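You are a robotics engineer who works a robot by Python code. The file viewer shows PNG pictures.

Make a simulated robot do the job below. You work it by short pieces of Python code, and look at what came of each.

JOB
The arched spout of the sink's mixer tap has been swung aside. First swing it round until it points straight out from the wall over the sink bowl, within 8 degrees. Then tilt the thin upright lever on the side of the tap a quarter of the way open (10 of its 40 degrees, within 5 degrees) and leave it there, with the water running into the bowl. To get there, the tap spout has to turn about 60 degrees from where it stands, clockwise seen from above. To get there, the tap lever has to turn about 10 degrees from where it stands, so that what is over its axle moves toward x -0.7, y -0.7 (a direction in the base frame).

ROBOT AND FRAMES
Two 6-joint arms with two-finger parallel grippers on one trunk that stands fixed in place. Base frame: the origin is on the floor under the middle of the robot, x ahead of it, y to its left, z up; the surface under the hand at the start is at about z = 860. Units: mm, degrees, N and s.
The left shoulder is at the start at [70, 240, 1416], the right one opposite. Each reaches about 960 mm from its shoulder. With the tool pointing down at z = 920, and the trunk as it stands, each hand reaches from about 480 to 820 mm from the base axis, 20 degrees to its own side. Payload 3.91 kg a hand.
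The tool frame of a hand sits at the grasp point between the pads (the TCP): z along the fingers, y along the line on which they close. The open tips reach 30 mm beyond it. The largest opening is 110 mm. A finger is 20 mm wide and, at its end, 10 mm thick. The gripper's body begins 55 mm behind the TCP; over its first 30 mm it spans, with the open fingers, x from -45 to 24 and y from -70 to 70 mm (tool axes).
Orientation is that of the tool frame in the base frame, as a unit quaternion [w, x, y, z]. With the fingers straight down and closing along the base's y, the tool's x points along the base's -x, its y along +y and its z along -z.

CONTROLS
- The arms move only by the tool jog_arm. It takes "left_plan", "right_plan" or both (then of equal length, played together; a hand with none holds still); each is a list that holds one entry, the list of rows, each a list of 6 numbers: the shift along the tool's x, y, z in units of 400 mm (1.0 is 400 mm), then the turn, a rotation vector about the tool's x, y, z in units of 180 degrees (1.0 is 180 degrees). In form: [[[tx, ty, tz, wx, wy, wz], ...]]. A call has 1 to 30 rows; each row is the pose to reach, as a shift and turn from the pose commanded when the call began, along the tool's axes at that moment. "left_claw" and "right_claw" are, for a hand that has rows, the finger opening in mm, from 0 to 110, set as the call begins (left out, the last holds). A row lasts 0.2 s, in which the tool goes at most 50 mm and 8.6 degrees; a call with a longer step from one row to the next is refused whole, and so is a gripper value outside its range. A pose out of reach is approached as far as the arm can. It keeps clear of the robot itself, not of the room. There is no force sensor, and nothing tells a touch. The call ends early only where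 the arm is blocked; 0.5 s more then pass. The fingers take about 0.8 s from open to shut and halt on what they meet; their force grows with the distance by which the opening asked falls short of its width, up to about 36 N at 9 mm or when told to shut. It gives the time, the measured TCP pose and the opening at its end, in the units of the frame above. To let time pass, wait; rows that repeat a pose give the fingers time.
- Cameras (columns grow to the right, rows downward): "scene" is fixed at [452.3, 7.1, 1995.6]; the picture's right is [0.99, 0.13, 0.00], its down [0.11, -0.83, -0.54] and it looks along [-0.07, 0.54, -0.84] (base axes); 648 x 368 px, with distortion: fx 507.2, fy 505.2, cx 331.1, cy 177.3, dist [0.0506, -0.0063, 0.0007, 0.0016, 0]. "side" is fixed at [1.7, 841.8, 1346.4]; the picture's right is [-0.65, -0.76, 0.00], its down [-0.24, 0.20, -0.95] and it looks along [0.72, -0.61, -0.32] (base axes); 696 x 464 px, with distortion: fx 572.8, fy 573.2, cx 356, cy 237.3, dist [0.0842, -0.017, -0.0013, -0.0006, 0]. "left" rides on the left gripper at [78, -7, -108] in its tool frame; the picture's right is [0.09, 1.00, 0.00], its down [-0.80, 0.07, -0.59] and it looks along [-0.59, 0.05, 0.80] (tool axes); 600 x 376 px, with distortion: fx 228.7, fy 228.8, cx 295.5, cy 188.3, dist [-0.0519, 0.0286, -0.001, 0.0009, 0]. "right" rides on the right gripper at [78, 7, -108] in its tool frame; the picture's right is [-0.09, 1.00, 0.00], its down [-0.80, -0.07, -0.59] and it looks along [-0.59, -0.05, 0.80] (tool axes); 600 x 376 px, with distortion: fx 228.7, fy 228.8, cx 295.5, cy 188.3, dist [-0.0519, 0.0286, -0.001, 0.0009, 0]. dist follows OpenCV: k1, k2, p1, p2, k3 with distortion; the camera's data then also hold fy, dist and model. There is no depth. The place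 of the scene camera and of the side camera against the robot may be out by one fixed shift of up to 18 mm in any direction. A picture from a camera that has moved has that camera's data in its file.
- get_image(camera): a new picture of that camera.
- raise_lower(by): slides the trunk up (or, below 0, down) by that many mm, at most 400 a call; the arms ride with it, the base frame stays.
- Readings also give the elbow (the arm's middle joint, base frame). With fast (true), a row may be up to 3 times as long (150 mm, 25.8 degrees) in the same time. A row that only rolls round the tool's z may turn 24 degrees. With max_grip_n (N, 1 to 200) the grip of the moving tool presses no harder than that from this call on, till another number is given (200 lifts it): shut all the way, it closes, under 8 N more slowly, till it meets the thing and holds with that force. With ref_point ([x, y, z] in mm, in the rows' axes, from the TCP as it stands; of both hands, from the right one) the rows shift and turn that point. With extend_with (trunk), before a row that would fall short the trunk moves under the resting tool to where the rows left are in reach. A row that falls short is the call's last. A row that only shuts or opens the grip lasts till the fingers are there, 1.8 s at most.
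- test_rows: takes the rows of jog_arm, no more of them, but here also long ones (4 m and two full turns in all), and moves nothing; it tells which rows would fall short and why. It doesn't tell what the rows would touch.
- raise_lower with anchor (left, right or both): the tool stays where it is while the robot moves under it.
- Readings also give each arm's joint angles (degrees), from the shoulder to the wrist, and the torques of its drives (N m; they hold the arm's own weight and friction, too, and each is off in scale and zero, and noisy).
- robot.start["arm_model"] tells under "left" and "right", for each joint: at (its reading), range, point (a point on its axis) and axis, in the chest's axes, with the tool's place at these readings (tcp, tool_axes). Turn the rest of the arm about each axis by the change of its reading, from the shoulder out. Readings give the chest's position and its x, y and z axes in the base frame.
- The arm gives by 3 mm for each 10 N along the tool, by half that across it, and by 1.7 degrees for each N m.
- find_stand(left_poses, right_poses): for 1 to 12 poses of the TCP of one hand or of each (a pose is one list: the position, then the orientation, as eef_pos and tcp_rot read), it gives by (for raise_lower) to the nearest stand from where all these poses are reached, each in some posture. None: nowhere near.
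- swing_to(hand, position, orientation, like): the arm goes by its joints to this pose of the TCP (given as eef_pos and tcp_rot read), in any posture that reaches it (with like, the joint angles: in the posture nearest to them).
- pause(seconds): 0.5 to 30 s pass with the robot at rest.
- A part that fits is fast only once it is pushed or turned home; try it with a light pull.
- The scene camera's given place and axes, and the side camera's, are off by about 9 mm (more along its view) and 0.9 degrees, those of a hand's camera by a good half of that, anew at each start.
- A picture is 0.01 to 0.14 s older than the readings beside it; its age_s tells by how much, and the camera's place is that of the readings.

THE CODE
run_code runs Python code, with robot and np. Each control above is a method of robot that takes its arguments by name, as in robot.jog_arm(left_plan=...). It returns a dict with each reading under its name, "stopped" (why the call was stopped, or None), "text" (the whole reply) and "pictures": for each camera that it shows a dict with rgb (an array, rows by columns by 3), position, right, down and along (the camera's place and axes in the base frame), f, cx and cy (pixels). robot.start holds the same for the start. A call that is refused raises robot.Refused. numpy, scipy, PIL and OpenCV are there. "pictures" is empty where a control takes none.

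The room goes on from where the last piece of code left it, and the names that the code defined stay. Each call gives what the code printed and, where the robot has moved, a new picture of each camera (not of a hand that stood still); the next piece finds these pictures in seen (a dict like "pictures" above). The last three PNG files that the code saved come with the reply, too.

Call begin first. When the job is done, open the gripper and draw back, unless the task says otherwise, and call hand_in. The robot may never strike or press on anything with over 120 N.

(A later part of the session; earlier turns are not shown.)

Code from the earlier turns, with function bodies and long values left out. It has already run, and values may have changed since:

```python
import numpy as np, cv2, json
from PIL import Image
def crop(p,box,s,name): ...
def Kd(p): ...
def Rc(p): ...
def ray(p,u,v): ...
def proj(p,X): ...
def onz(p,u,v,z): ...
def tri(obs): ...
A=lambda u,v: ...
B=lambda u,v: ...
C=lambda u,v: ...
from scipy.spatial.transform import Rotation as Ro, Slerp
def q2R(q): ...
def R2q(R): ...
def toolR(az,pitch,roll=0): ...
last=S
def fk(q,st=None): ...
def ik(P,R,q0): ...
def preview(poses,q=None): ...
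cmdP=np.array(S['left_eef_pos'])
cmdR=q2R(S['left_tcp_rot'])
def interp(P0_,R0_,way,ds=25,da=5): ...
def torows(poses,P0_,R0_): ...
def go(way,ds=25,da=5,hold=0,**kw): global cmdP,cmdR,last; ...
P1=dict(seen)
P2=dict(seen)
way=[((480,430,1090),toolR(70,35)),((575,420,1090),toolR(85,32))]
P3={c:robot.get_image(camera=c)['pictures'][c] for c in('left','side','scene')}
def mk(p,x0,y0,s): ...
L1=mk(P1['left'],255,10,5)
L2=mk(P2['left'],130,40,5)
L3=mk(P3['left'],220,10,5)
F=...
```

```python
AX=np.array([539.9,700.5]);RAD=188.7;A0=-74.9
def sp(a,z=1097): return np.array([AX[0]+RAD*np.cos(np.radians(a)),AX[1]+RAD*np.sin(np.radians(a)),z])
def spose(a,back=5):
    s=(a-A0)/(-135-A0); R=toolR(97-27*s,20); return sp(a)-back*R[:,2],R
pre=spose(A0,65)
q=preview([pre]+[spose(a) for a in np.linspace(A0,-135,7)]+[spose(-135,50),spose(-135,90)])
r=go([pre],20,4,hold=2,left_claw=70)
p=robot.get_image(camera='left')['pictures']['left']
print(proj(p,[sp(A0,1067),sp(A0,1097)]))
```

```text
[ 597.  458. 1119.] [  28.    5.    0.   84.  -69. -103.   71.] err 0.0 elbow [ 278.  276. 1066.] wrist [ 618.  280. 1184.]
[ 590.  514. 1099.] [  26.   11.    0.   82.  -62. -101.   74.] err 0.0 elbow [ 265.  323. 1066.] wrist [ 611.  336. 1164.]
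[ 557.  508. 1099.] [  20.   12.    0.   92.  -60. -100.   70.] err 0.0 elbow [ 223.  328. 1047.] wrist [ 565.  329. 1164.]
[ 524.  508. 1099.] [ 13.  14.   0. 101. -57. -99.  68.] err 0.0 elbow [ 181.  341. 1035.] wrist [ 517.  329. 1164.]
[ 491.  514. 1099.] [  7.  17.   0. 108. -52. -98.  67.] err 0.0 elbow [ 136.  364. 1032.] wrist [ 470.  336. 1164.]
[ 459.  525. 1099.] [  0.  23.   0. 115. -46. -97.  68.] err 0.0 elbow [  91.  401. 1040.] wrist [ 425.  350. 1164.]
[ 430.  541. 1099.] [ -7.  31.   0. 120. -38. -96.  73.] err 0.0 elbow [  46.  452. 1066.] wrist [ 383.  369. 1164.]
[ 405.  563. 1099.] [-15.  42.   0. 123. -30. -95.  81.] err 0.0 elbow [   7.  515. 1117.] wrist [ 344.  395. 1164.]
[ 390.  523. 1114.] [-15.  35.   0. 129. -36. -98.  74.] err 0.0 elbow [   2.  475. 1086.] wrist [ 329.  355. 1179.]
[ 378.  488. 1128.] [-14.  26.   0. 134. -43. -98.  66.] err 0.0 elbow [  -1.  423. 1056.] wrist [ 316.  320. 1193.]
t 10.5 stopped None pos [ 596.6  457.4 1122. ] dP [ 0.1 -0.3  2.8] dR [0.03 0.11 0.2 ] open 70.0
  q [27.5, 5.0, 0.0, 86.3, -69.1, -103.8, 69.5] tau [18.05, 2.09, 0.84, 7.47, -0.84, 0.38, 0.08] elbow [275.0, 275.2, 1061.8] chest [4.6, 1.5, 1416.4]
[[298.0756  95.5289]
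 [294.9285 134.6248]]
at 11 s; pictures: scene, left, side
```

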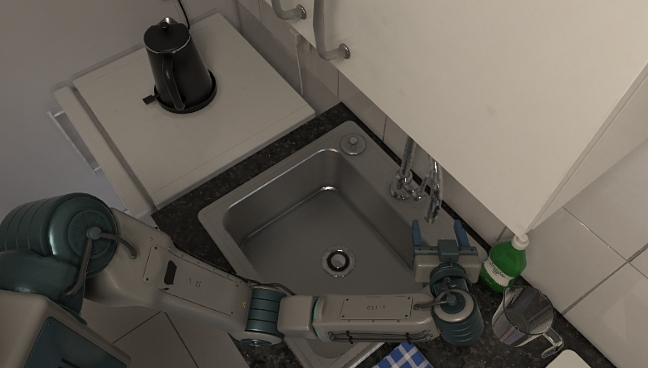

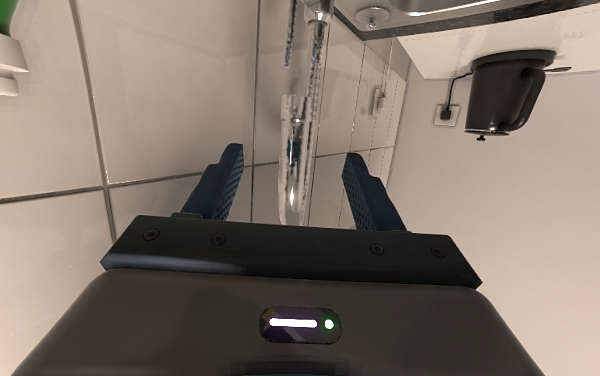

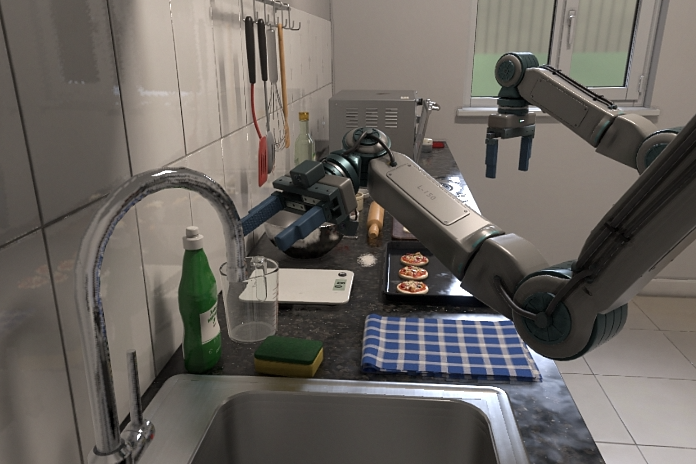

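```python
P4=dict(seen)
r=go([spose(A0)],12,4,hold=2)
r=go([spose(A0)],hold=7,left_claw=0,max_grip_n=8)
```

```text
t 12.4 stopped None pos [ 586.8  513.2 1100.5] dP [-2.8 -0.5  1.8] dR [0.03 0.11 0.2 ] open 70.0
  q [25.5, 12.0, 0.0, 84.6, -61.4, -102.1, 72.7] tau [16.69, 5.79, 0.42, 7.81, -0.76, 0.34, 0.02] elbow [262.2, 326.5, 1063.0] chest [5.5, 0.6, 1414.9]
t 18.0 stopped None pos [ 587.3  512.9 1100.2] dP [-2.3 -0.8  1.5] dR [-0.26  0.06  0.38] open 23.1
  q [25.6, 12.0, 0.0, 84.6, -61.3, -102.2, 72.8] tau [18.32, 6.63, 0.7, 8.29, -1.19, 0.58, -0.02] elbow [262.2, 326.5, 1063.0] chest [5.9, 0.7, 1414.9]
at 18 s; pictures: scene, left, side
```

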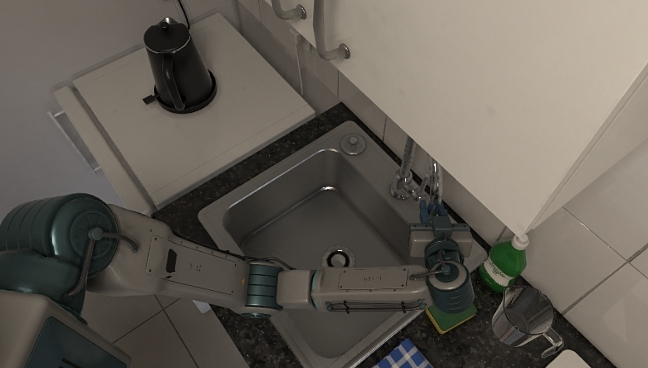

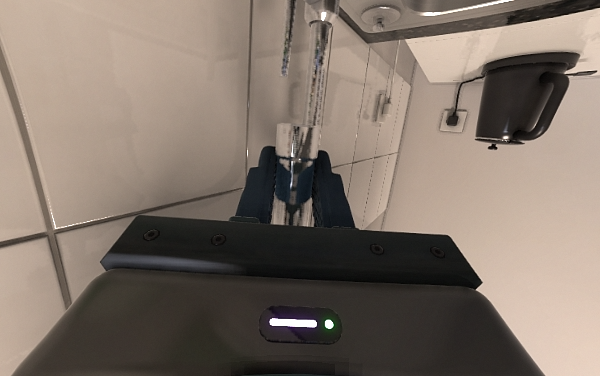

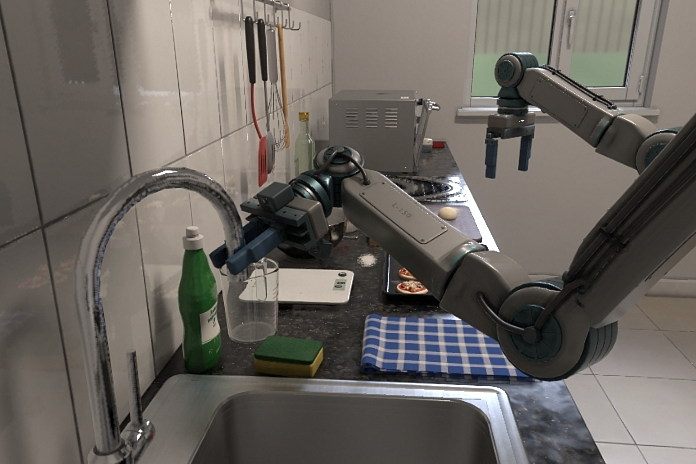

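```python
r=go([spose(a) for a in np.linspace(A0,-95,12)[1:]],10,4,hold=2)
```

```text
t 20.7 stopped None pos [ 521.9  507.9 1100.9] dP [-1.4  0.1  2.2] dR [-0.24  0.01 -0.24] open 23.1
  q [12.8, 14.6, 0.0, 102.8, -56.3, -99.4, 66.7] tau [12.63, 7.5, 0.6, 8.06, -1.07, 0.39, 0.09] elbow [175.9, 343.6, 1035.2] chest [5.3, 0.9, 1414.9]
at 21 s; pictures: scene, left, side
```

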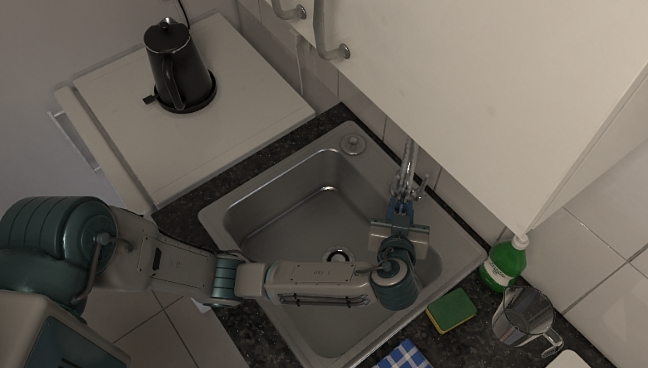

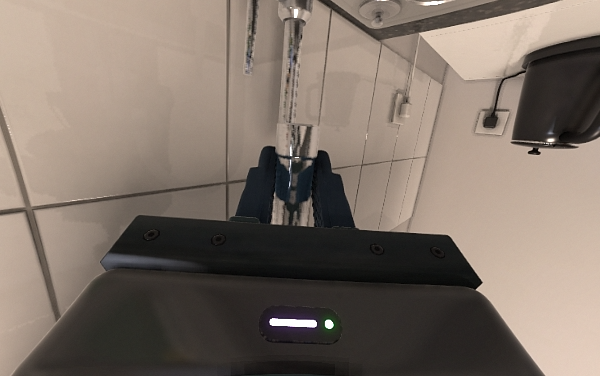

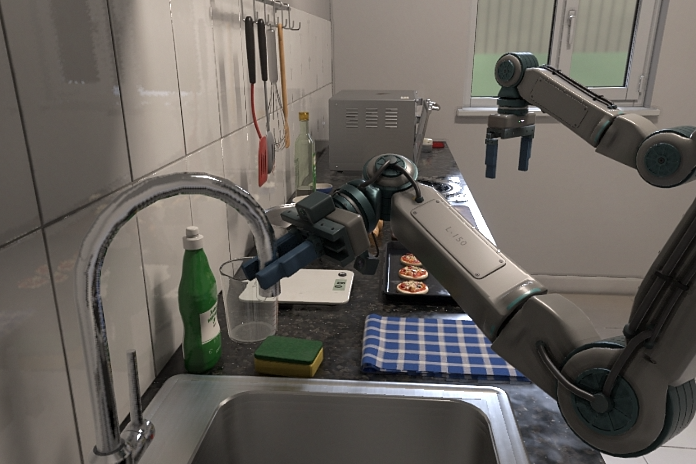

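```python
r=go([spose(a) for a in np.linspace(-95,-135,23)[1:]],10,4,hold=3)
P=np.array(r['left_eef_pos'])+5*q2R(r['left_tcp_rot'])[:,2]
print(np.degrees(np.arctan2(P[1]-AX[1],P[0]-AX[0])))
```

```text
t 25.8 stopped None pos [ 403.4  562.1 1102.2] dP [-1.5 -0.6  3.5] dR [-0.05  0.06  0.04] open 23.1
  q [-16.4, 43.6, 0.0, 124.4, -28.5, -96.1, 82.6] tau [3.38, 13.17, 0.68, 5.12, -0.51, -0.04, 0.04] elbow [6.0, 525.8, 1128.6] chest [3.5, 1.4, 1415.0]
-135.1945586549815
at 26 s; pictures: scene, left, side
```

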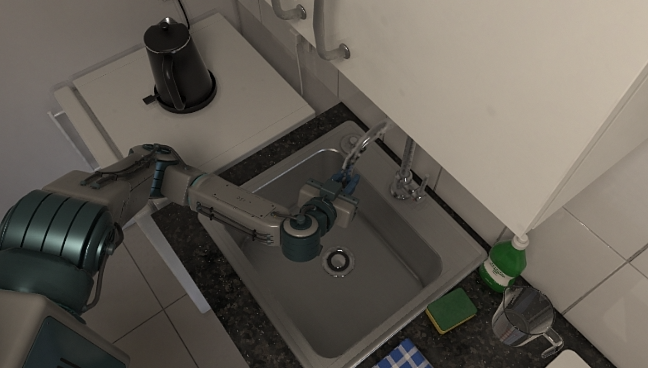

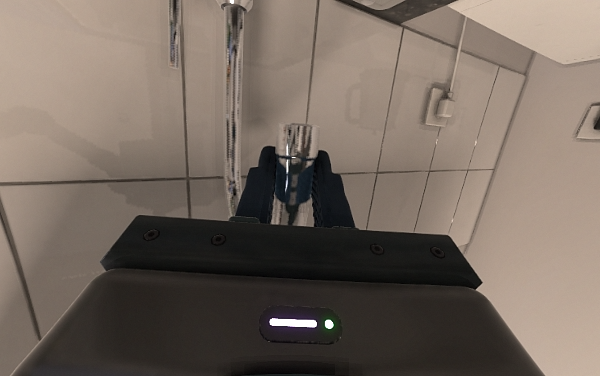

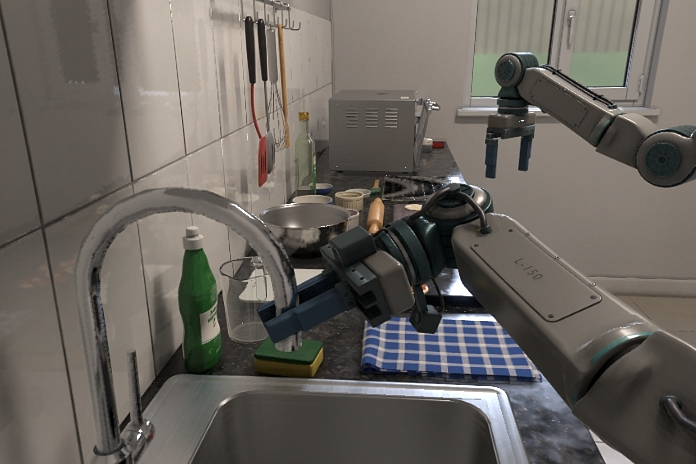

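```python
r=go([spose(-135)],hold=5,left_claw=60)
r=go([spose(-135,80)],15,4,hold=2)
P5={c:robot.get_image(camera=c)['pictures'][c] for c in('left','side','scene')}
crop(P5['left'],(200,0,360,200),5,'a.png')
```

```text
t 27.8 stopped None pos [ 403.3  562.5 1101.7] dP [-1.6 -0.2  3. ] dR [-0.08  0.15  0.21] open 59.7
  q [-16.4, 43.7, 0.0, 124.4, -28.5, -96.2, 82.6] tau [3.68, 13.56, 0.7, 6.01, -0.77, 0.24, 0.09] elbow [6.0, 525.8, 1128.6] chest [4.3, 1.9, 1415.6]
t 29.5 stopped None pos [ 379.4  496.2 1126.4] dP [-1.4 -0.2  2. ] dR [-0.14  0.19  0.03] open 59.7
  q [-14.8, 30.0, 0.0, 133.8, -40.4, -99.7, 68.6] tau [3.21, 9.19, 0.59, 6.51, -0.81, 0.44, 0.07] elbow [-0.0, 443.5, 1067.1] chest [4.2, 1.5, 1415.6]
at 29 s; pictures: scene, left, side, a.png
```

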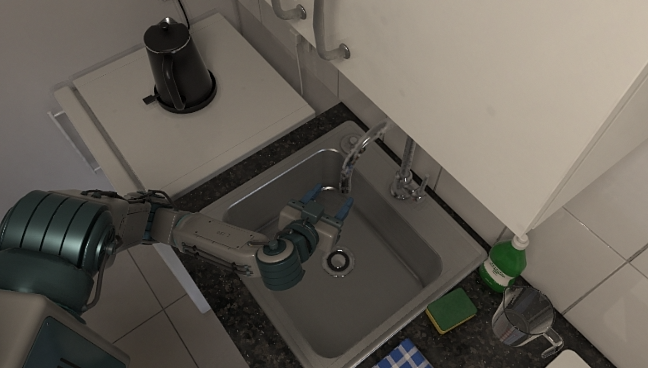

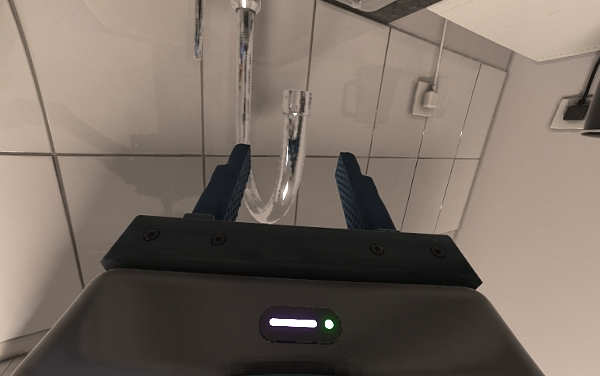

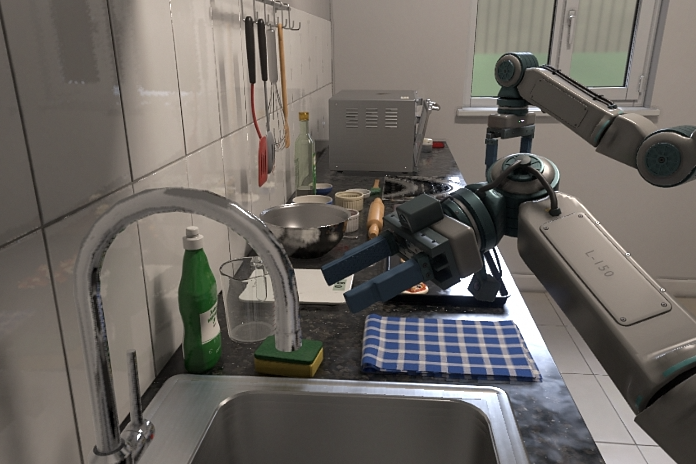

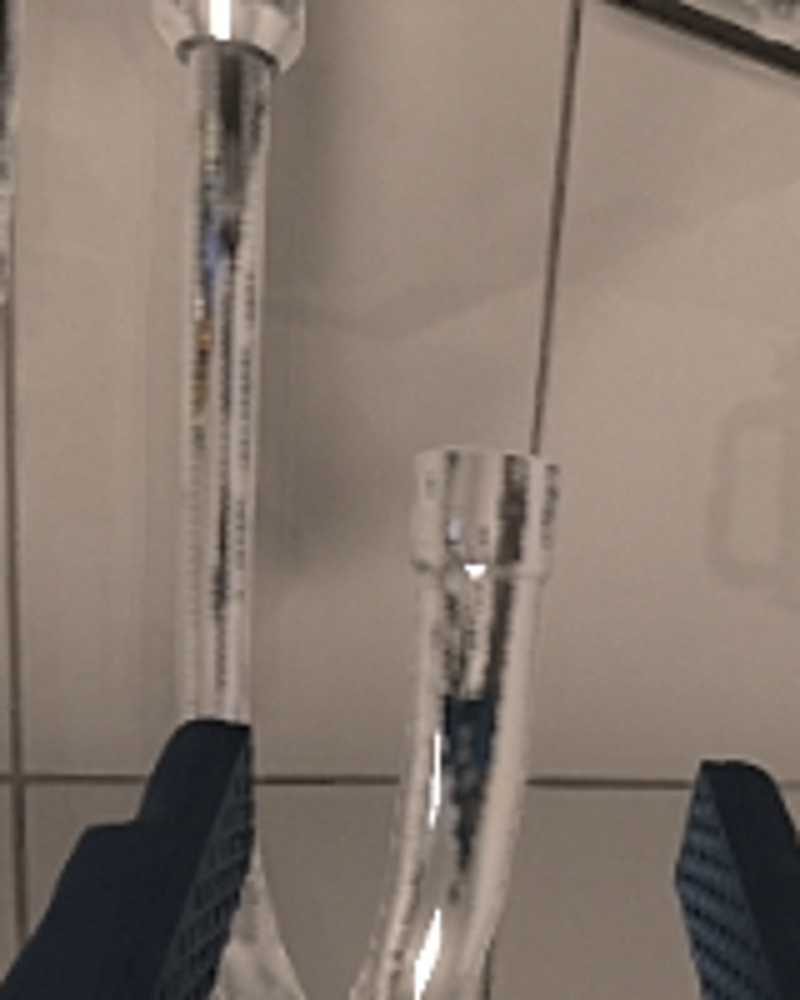

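```python
X=onz(*mk(P5['left'],200,0,5)(488,462),1067.2); print('tip',X,np.degrees(np.arctan2(X[1]-AX[1],X[0]-AX[0])))
RL=toolR(88,25); LG=np.array([585.0,655.0,1000.0])
way=[((440,440,1120),toolR(76,24)),((570,480,1080),RL),(LG-85*RL[:,2],RL)]
q=preview(way+[(LG-5*RL[:,2],RL)])
print(robot.test_rows(left_plan=[torows(way+[(LG,RL)],cmdP,cmdR)])['text'])
r=go(way,20,4,hold=2,left_claw=40)
P6={c:robot.get_image(camera=c)['pictures'][c] for c in('left','side','scene')}
crop(P6['left'],(230,30,390,220),5,'a.png')
print((proj(P6['left'],[(585.6,653.6,1018.7),(583.3,660.3,928.8),(569.4,649.4,915.5),(540,700.3,947)])+.5-[230,30])*5)
```

```text
tip [ 408.3535  575.8712 1067.2   ] -136.54682951453884
[ 440  440 1120] [  0.   8.   0. 124. -56. -97.  55.] err 0.0 elbow [  91.  297. 1010.] wrist [ 398.  272. 1197.]
[ 570  480 1080] [ 20.   9.   0.  93. -57. -98.  69.] err 0.0 elbow [ 223.  307. 1042.] wrist [ 564.  308. 1160.]
[ 582.  578. 1036.] [ 20.  20.   0.  81. -46. -90.  77.] err 0.0 elbow [ 221.  380. 1061.] wrist [ 576.  406. 1116.]
[ 585.  650. 1002.] [ 22.  25.   0.  70. -41. -82.  82.] err 0.0 elbow [ 223.  417. 1079.] wrist [ 579.  478. 1082.]
every row is in reach
t 34.6 stopped None pos [ 581.   577.2 1038.9] dP [-1.3 -0.8  3. ] dR [-0.07  0.08  0.22] open 42.0
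  q [19.5, 20.3, 0.0, 83.0, -44.9, -91.6, 76.6] tau [15.26, 8.62, 0.64, 7.71, -0.84, 0.2, 0.0] elbow [218.2, 383.9, 1061.6] chest [6.6, 1.2, 1415.9]
[[310.8455 580.5319]
 [364.3879  54.9017]
 [459.5689 -56.4435]
 [555.4491 250.6373]]
at 35 s; pictures: scene, left, side, a.png
```

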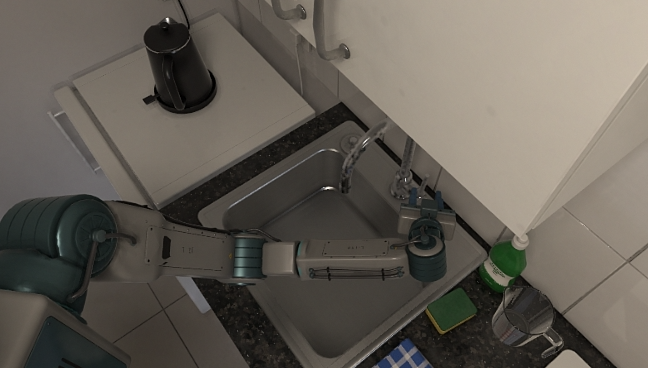

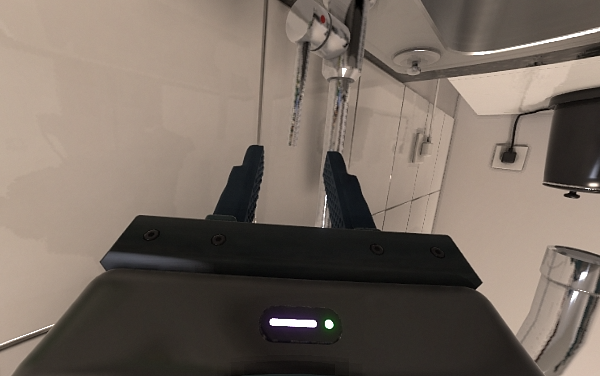

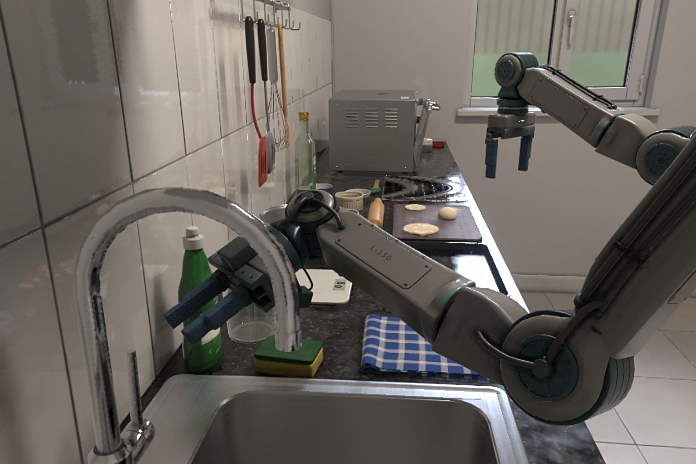

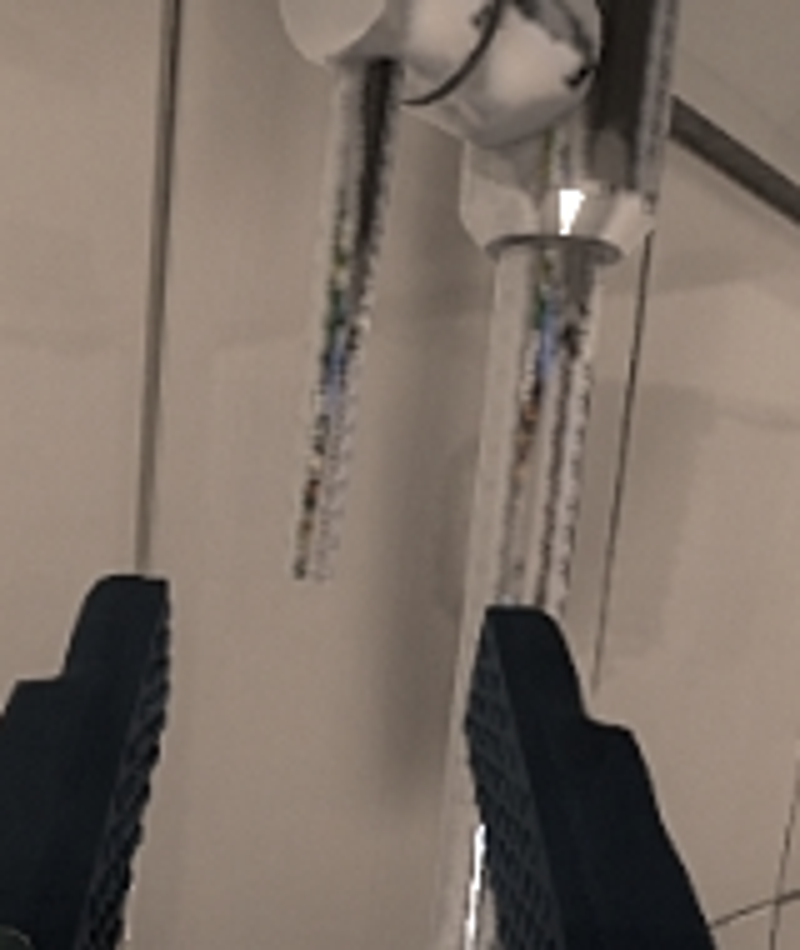

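```python
L6=mk(P6['left'],230,30,5); L5=mk(P5['left'],200,0,5)
print('top',tri(F['levtop']+[L6(313,580),(P5['left'],197.5,59.5),(P4['left'],286.5,66.5)]))
print('root',tri(F['levroot']+[L6(369,62)]))
print('tip',tri([L5(488,462),(P6['left'],574,256)]))
crop(P6['left'],(275,0,375,90),9,'a.png')
crop(P6['side'],(100,335,180,464),7,'b.png')
```

```text
top (array([ 585.5828,  656.1053, 1018.6439]), [0.4, 2.0, 1.4, 0.4, 2.5, 0.2])
root (array([582.7507, 659.4448, 929.482 ]), [0.7, 0.6, 0.7, 0.9])
tip (array([ 407.4179,  571.8084, 1069.0174]), [1.4, 1.4])
at 35 s; pictures: a.png, b.png
```

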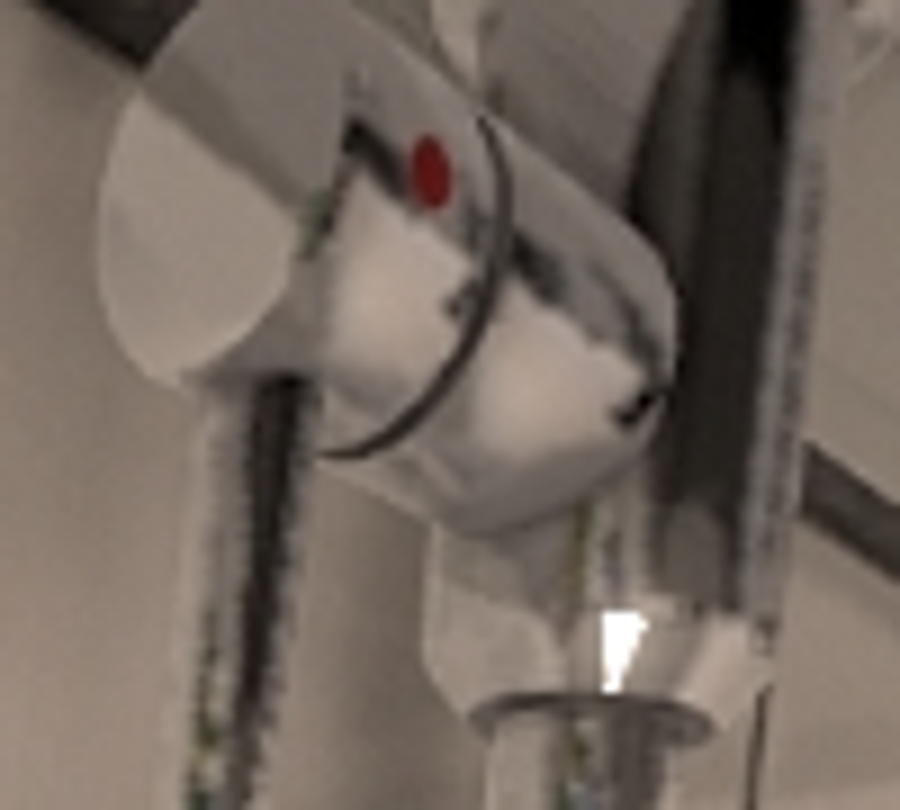

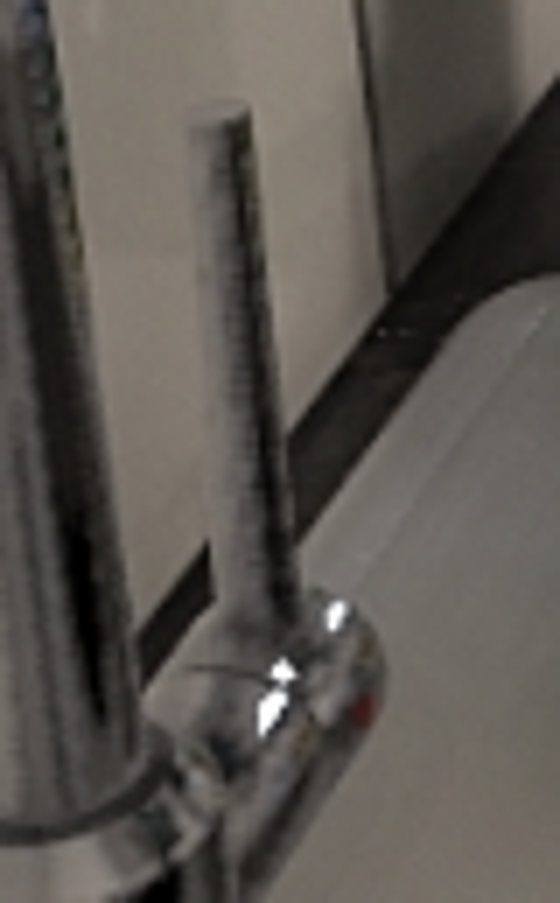

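```python
LG=np.array([585.6,656.6,999.0])
G0=LG-7*RL[:,2]
r=go([(G0,RL)],10,4,hold=3,left_claw=32)
P7={c:robot.get_image(camera=c)['pictures'][c] for c in('left','side','scene')}
crop(P7['left'],(230,30,390,230),5,'a.png')
crop(P7['side'],(80,290,260,464),5,'b.png')
```

```text
t 37.5 stopped None pos [ 584.2  649.1 1003.9] dP [-1.2 -1.2  1.9] dR [-0.18  0.1   0.33] open 33.3
  q [20.6, 26.1, 0.0, 72.3, -39.5, -83.4, 81.9] tau [14.51, 12.0, 0.7, 7.82, -0.7, 0.14, 0.0] elbow [218.5, 418.2, 1079.4] chest [6.6, 1.6, 1415.9]
at 38 s; pictures: scene, left, side, a.png, b.png
```

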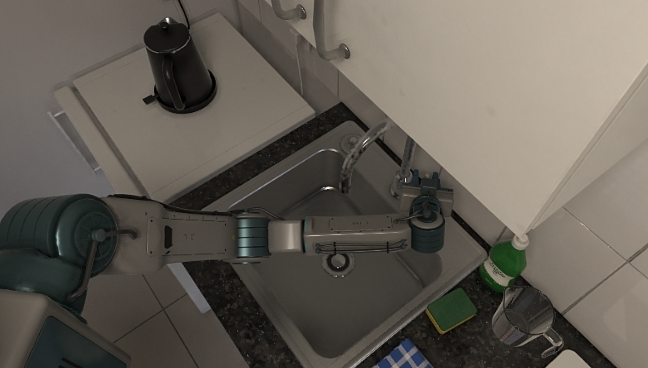

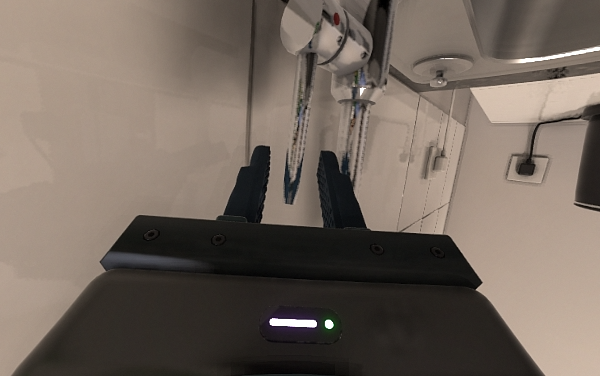

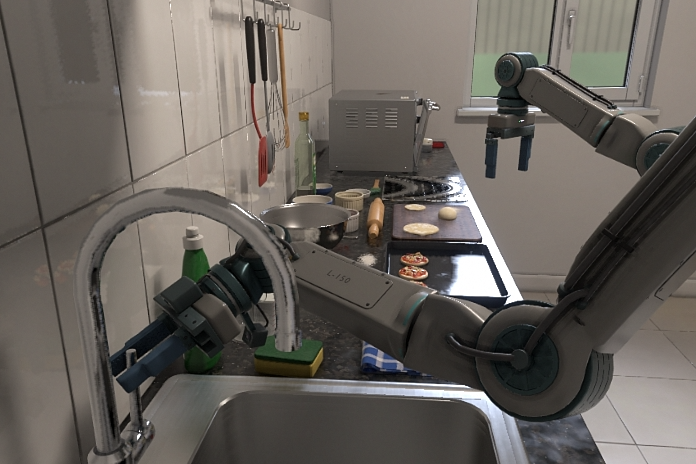

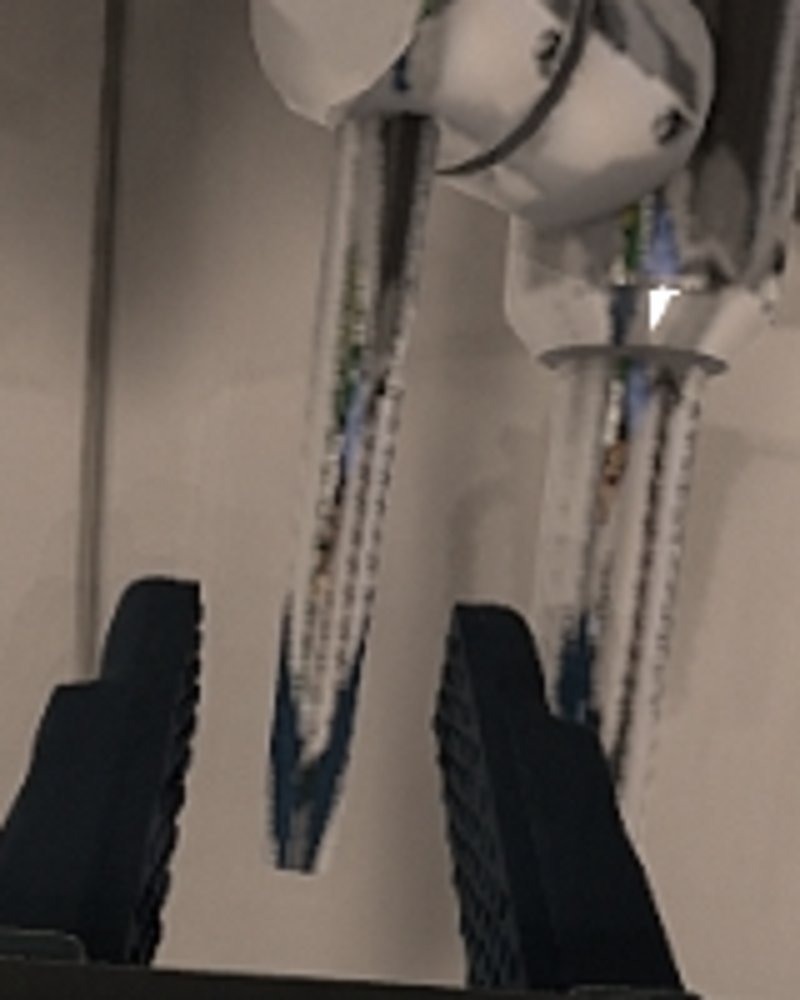

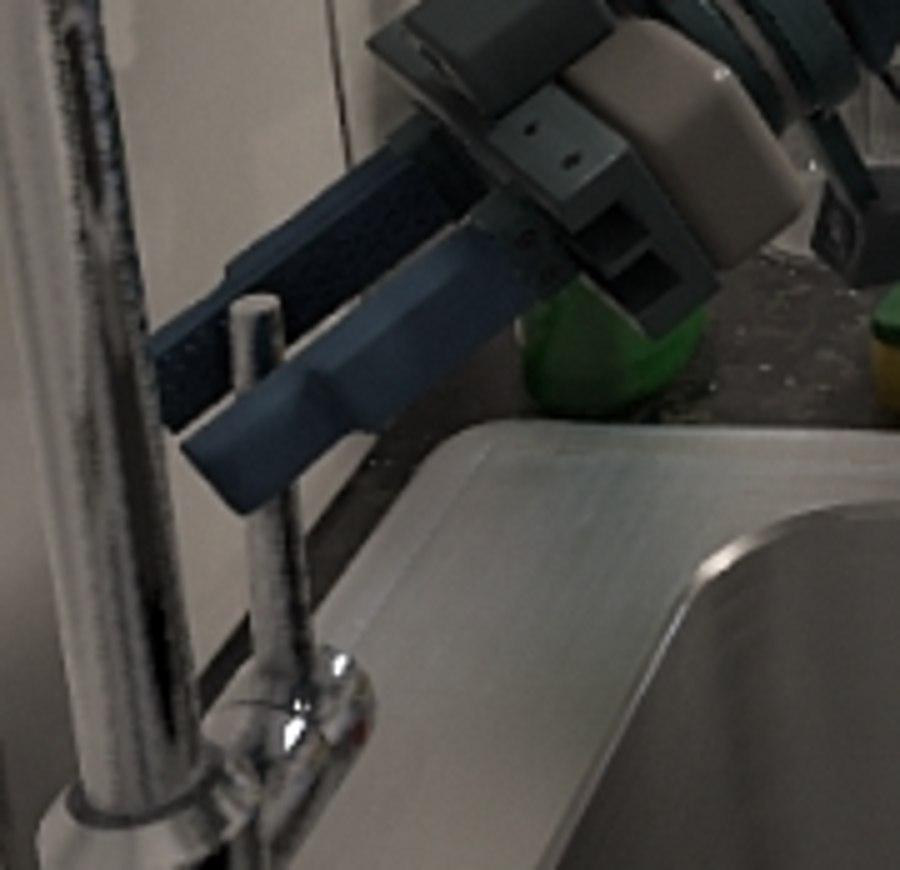

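```python
r=go([(G0,RL)],hold=5,left_claw=0,max_grip_n=18)
P8={c:robot.get_image(camera=c)['pictures'][c] for c in('left','side','scene')}
st8=r
crop(P8['side'],(80,290,260,464),5,'b.png')
AXL=np.array([582.5,658.5,914.0]); nn=np.array([-1,-1,0])/2**.5; ax=np.cross([0,0,1],nn)
def lpose(t,back=0):
    Q=Ro.from_rotvec(ax*np.radians(t)).as_matrix(); R=Q@RL
    return AXL+Q@(G0-AXL)-back*R[:,2],R
q=preview([lpose(0),lpose(5),lpose(10),lpose(10,50),lpose(10,100)])
```

```text
t 39.9 stopped None pos [ 583.8  649.3 1005.2] dP [-1.6 -1.   3.2] dR [-0.17  0.41  0.15] open 11.9
  q [20.7, 26.0, 0.0, 72.1, -39.7, -83.4, 81.7] tau [14.05, 12.41, 0.71, 7.29, -0.9, -0.18, 0.32] elbow [220.6, 421.0, 1076.9] chest [6.1, 1.1, 1414.7]
[ 585.  650. 1002.] [ 21.  26.   0.  70. -40. -82.  82.] err 0.0 elbow [ 224.  418. 1078.] wrist [ 579.  478. 1082.]
[ 580.  645. 1001.] [ 19.  25.   0.  72. -45. -81.  87.] err 0.0 elbow [ 213.  413. 1071.] wrist [ 569.  468. 1070.]
[ 575.  640. 1000.] [ 18.  24.   0.  73. -49. -80.  92.] err 0.0 elbow [ 203.  407. 1064.] wrist [ 560.  459. 1057.]
[ 571.  592. 1015.] [ 16.  20.   0.  79. -52. -84.  89.] err 0.0 elbow [ 197.  382. 1051.] wrist [ 556.  411. 1072.]
[ 567.  544. 1030.] [ 16.  15.   0.  85. -57. -88.  85.] err 0.0 elbow [ 195.  350. 1040.] wrist [ 552.  364. 1087.]
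at 40 s; pictures: scene, left, side, b.png
```

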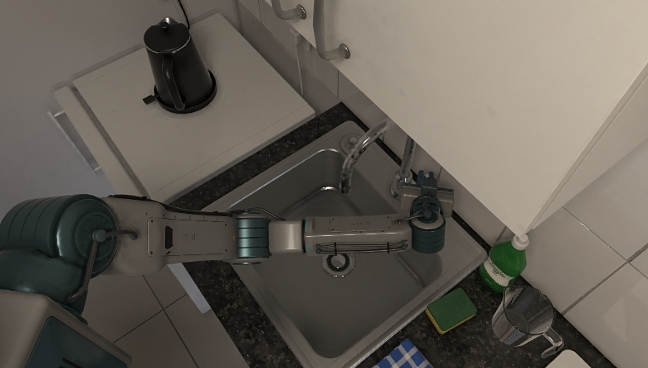

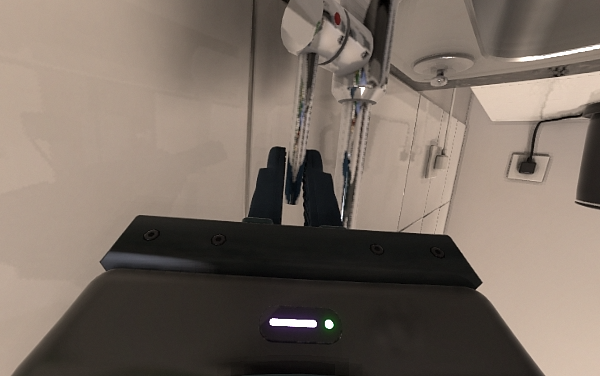

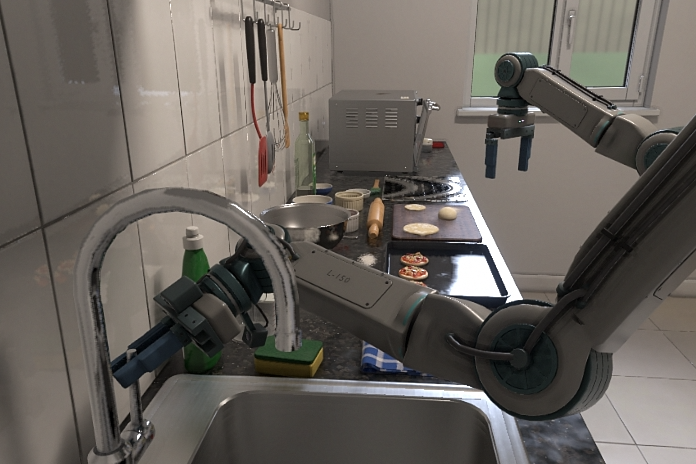

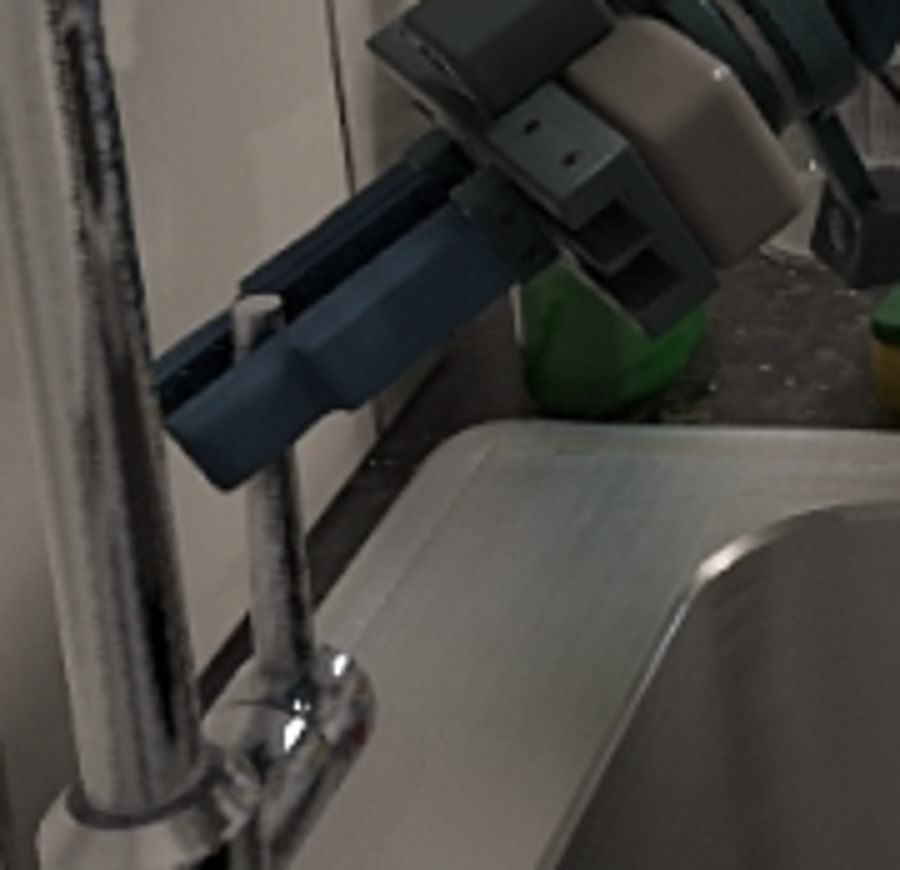

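```python
r=go([lpose(t) for t in np.linspace(0,10,13)[1:]],hold=3)
P9={c:robot.get_image(camera=c)['pictures'][c] for c in('left','side','scene')}
crop(P9['side'],(80,290,260,464),5,'b.png')
```

```text
t 43.0 stopped None pos [ 573.7  638.6 1002.5] dP [-0.9 -0.9  2.5] dR [-0.18  0.65  0.13] open 11.9
  q [17.0, 24.4, 0.0, 74.4, -48.3, -80.6, 90.8] tau [12.41, 11.21, 0.62, 7.26, -0.64, -0.11, 0.45] elbow [194.5, 407.8, 1064.8] chest [5.8, 1.3, 1414.7]
at 43 s; pictures: scene, left, side, b.png
```

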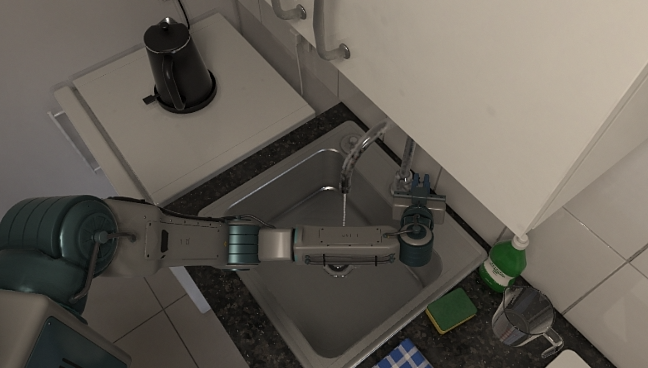

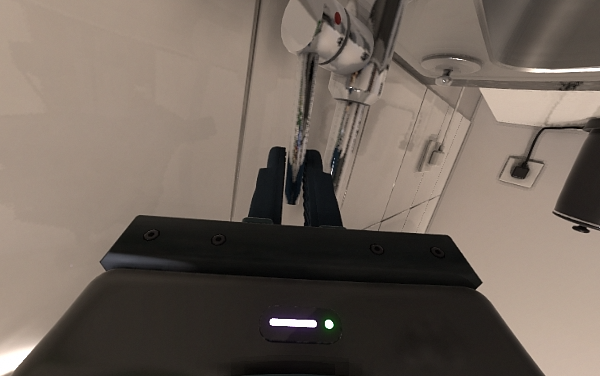

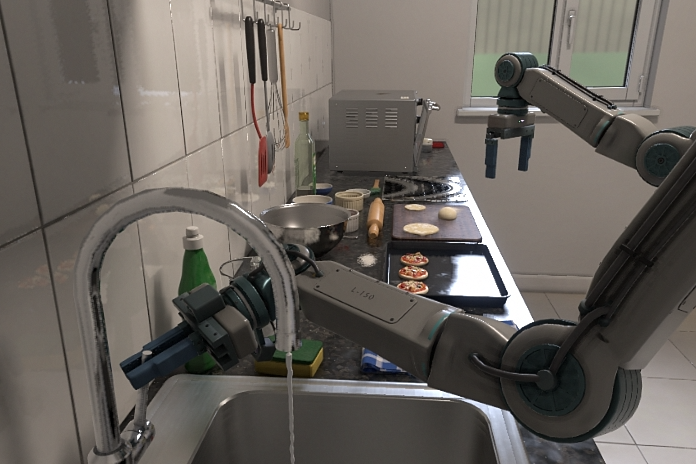

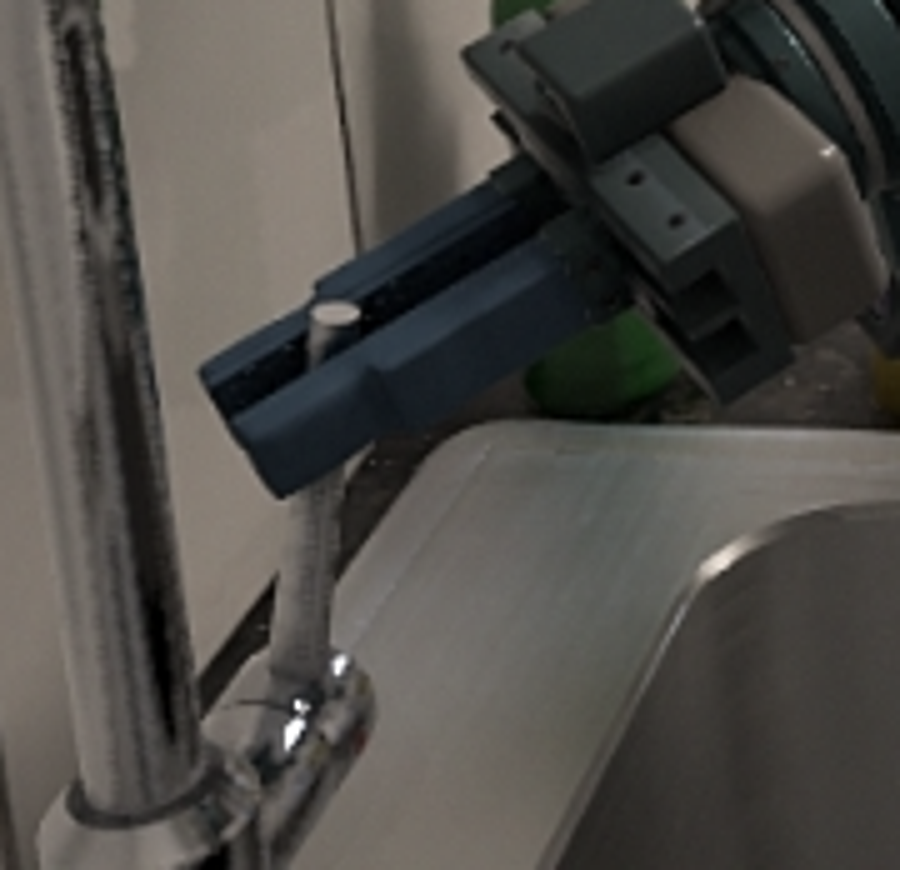

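```python
r=go([lpose(10)],hold=5,left_claw=34)
r=go([lpose(10,90)],12,4,hold=2)
P10={c:robot.get_image(camera=c)['pictures'][c] for c in('left','side','scene')}
crop(P10['side'],(100,335,180,464),7,'b.png')
crop(P10['left'],(230,0,390,190),5,'a.png')
T0=np.array([585.6,656.1,1018.6])
for t in (0,5,8,10,12,15):
    X=AXL+Ro.from_rotvec(ax*np.radians(t)).apply(T0-AXL)
    print(t,'side shift (7x)',(proj(P10['side'],X)-proj(P10['side'],T0))*7,'hand',(proj(P10['left'],X)+.5-[230,0])*5)
```

```text
t 45.2 stopped None pos [ 573.3  638.8 1002.3] dP [-1.3 -0.7  2.3] dR [-0.08  0.3   0.19] open 34.0
  q [16.9, 24.4, 0.0, 74.3, -48.4, -80.4, 91.3] tau [14.31, 10.9, 0.78, 7.74, -0.81, 0.17, 0.05] elbow [194.5, 407.8, 1064.8] chest [5.1, 1.0, 1415.1]
t 48.0 stopped None pos [ 565.7  553.4 1028.6] dP [-2.  -0.6  1.5] dR [-0.08  0.3   0.19] open 34.0
  q [15.1, 16.7, 0.0, 85.3, -55.2, -87.7, 85.3] tau [13.96, 7.34, 0.52, 7.7, -0.89, 0.36, 0.08] elbow [189.6, 355.4, 1042.3] chest [4.9, 0.6, 1415.1]
0 side shift (7x) [[0. 0.]] hand [[255.8266 703.106 ]]
5 side shift (7x) [[57.5124  3.849 ]] hand [[286.2249 711.6609]]
8 side shift (7x) [[92.089   8.3135]] hand [[305.5537 715.0222]]
10 side shift (7x) [[115.1021  12.1802]] hand [[318.896  716.4788]]
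12 side shift (7x) [[138.0476  16.7529]] hand [[332.6039 717.2808]]
15 side shift (7x) [[172.2693  24.9211]] hand [[353.8499 717.2039]]
at 48 s; pictures: scene, left, side, b.png, a.png
```

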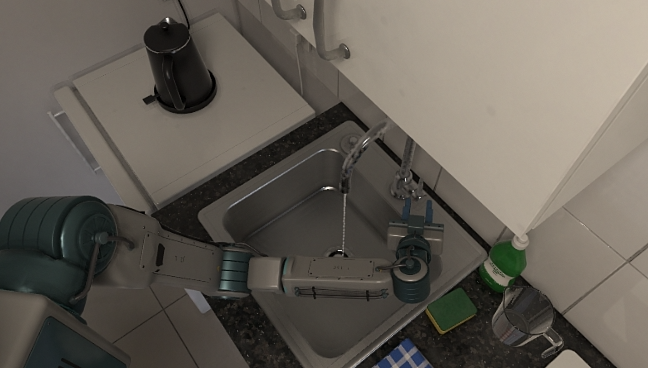

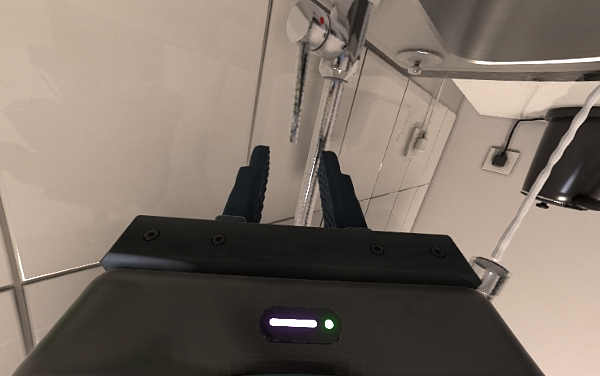

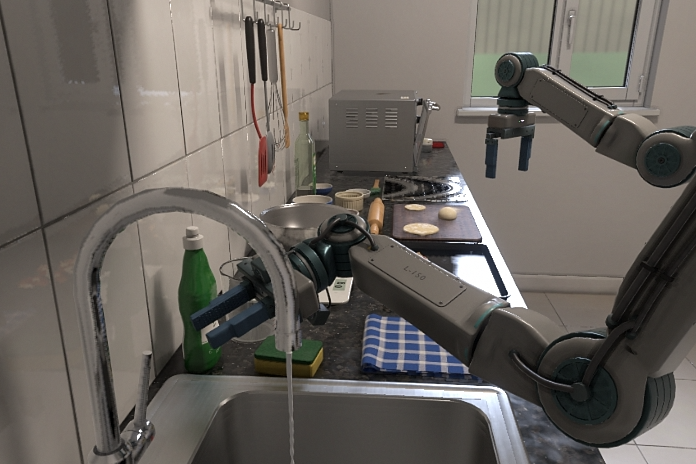

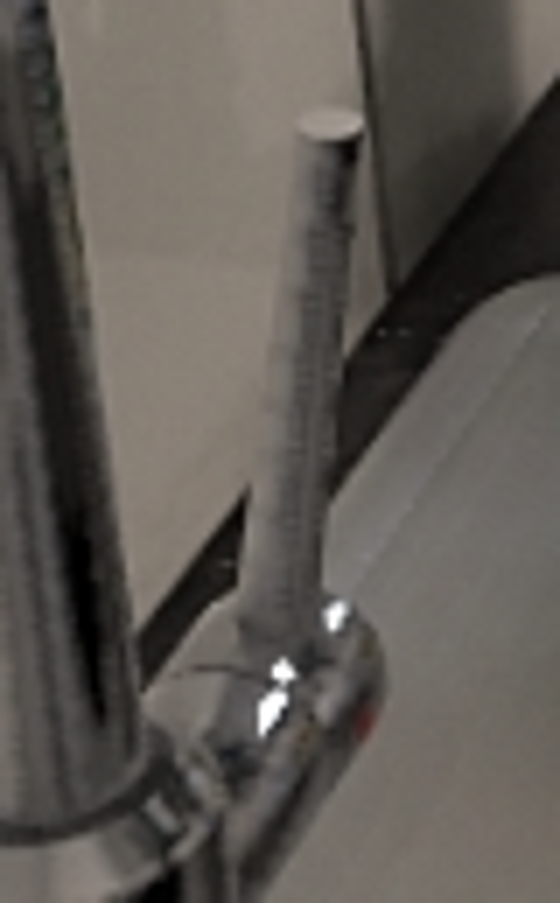

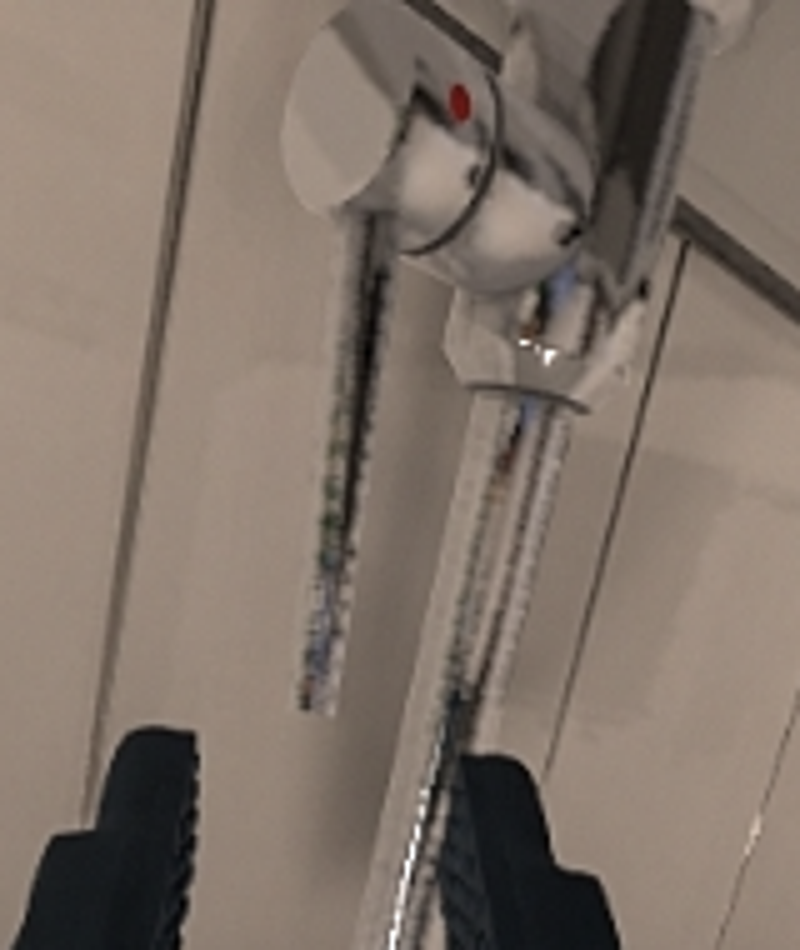

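```python
way=[((555,450,1090),toolR(85,26)),((490,370,1130),toolR(65,32))]
preview(way)
r=go(way,20,4,hold=1)
r=go([way[-1]],hold=2,left_claw=110)
robot.pause(seconds=8)
P11={c:robot.get_image(camera=c)['pictures'][c] for c in('left','side','scene')}
crop(P11['side'],(100,335,180,464),7,'b.png')
crop(P11['scene'],(190,100,570,368),3,'c.png')
im=cv2.resize(P11['left']['rgb'][0:230,280:440],None,fx=5,fy=5,interpolation=cv2.INTER_CUBIC).copy()
for a,col in((-127,(255,0,0)),(-135,(0,255,0)),(-143,(255,0,0))):
    u=(proj(P11['left'],sp(a,1067.5))[0]+.5-[280,0])*5; cv2.circle(im,(int(u[0]),int(u[1])),4,col,-1)
Image.fromarray(im).save('a.png')
```

```text
[ 555  450 1090] [ 17.   6.   0.  99. -58. -98.  65.] err 0.0 elbow [ 208.  284. 1032.] wrist [ 540.  280. 1173.]
[ 490  370 1130] [  7.  -4.   0. 124. -54. -92.  42.] err 0.0 elbow [ 136.  210. 1012.] wrist [ 422.  224. 1231.]
t 51.3 stopped None pos [ 488.9  368.8 1132.8] dP [-1.1 -1.2  2.8] dR [0.3  0.07 0.34] open 34.0
  q [6.2, -4.9, 0.0, 125.1, -55.0, -92.4, 41.5] tau [8.97, -1.65, 0.61, 6.68, -0.57, 0.65, 0.1] elbow [133.9, 205.9, 1011.8] chest [4.7, 0.6, 1414.6]
t 53.0 stopped None pos [ 489.   368.9 1132.3] dP [-1.  -1.1  2.3] dR [0.25 0.17 0.02] open 110.0
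  q [6.1, -4.7, 0.0, 125.2, -54.5, -92.4, 41.3] tau [9.38, -0.81, 0.51, 6.79, -0.45, 0.68, 0.06] elbow [132.5, 204.3, 1011.7] chest [4.3, 0.2, 1414.6]
at 61 s; pictures: scene, left, side, b.png, c.png, a.png
```

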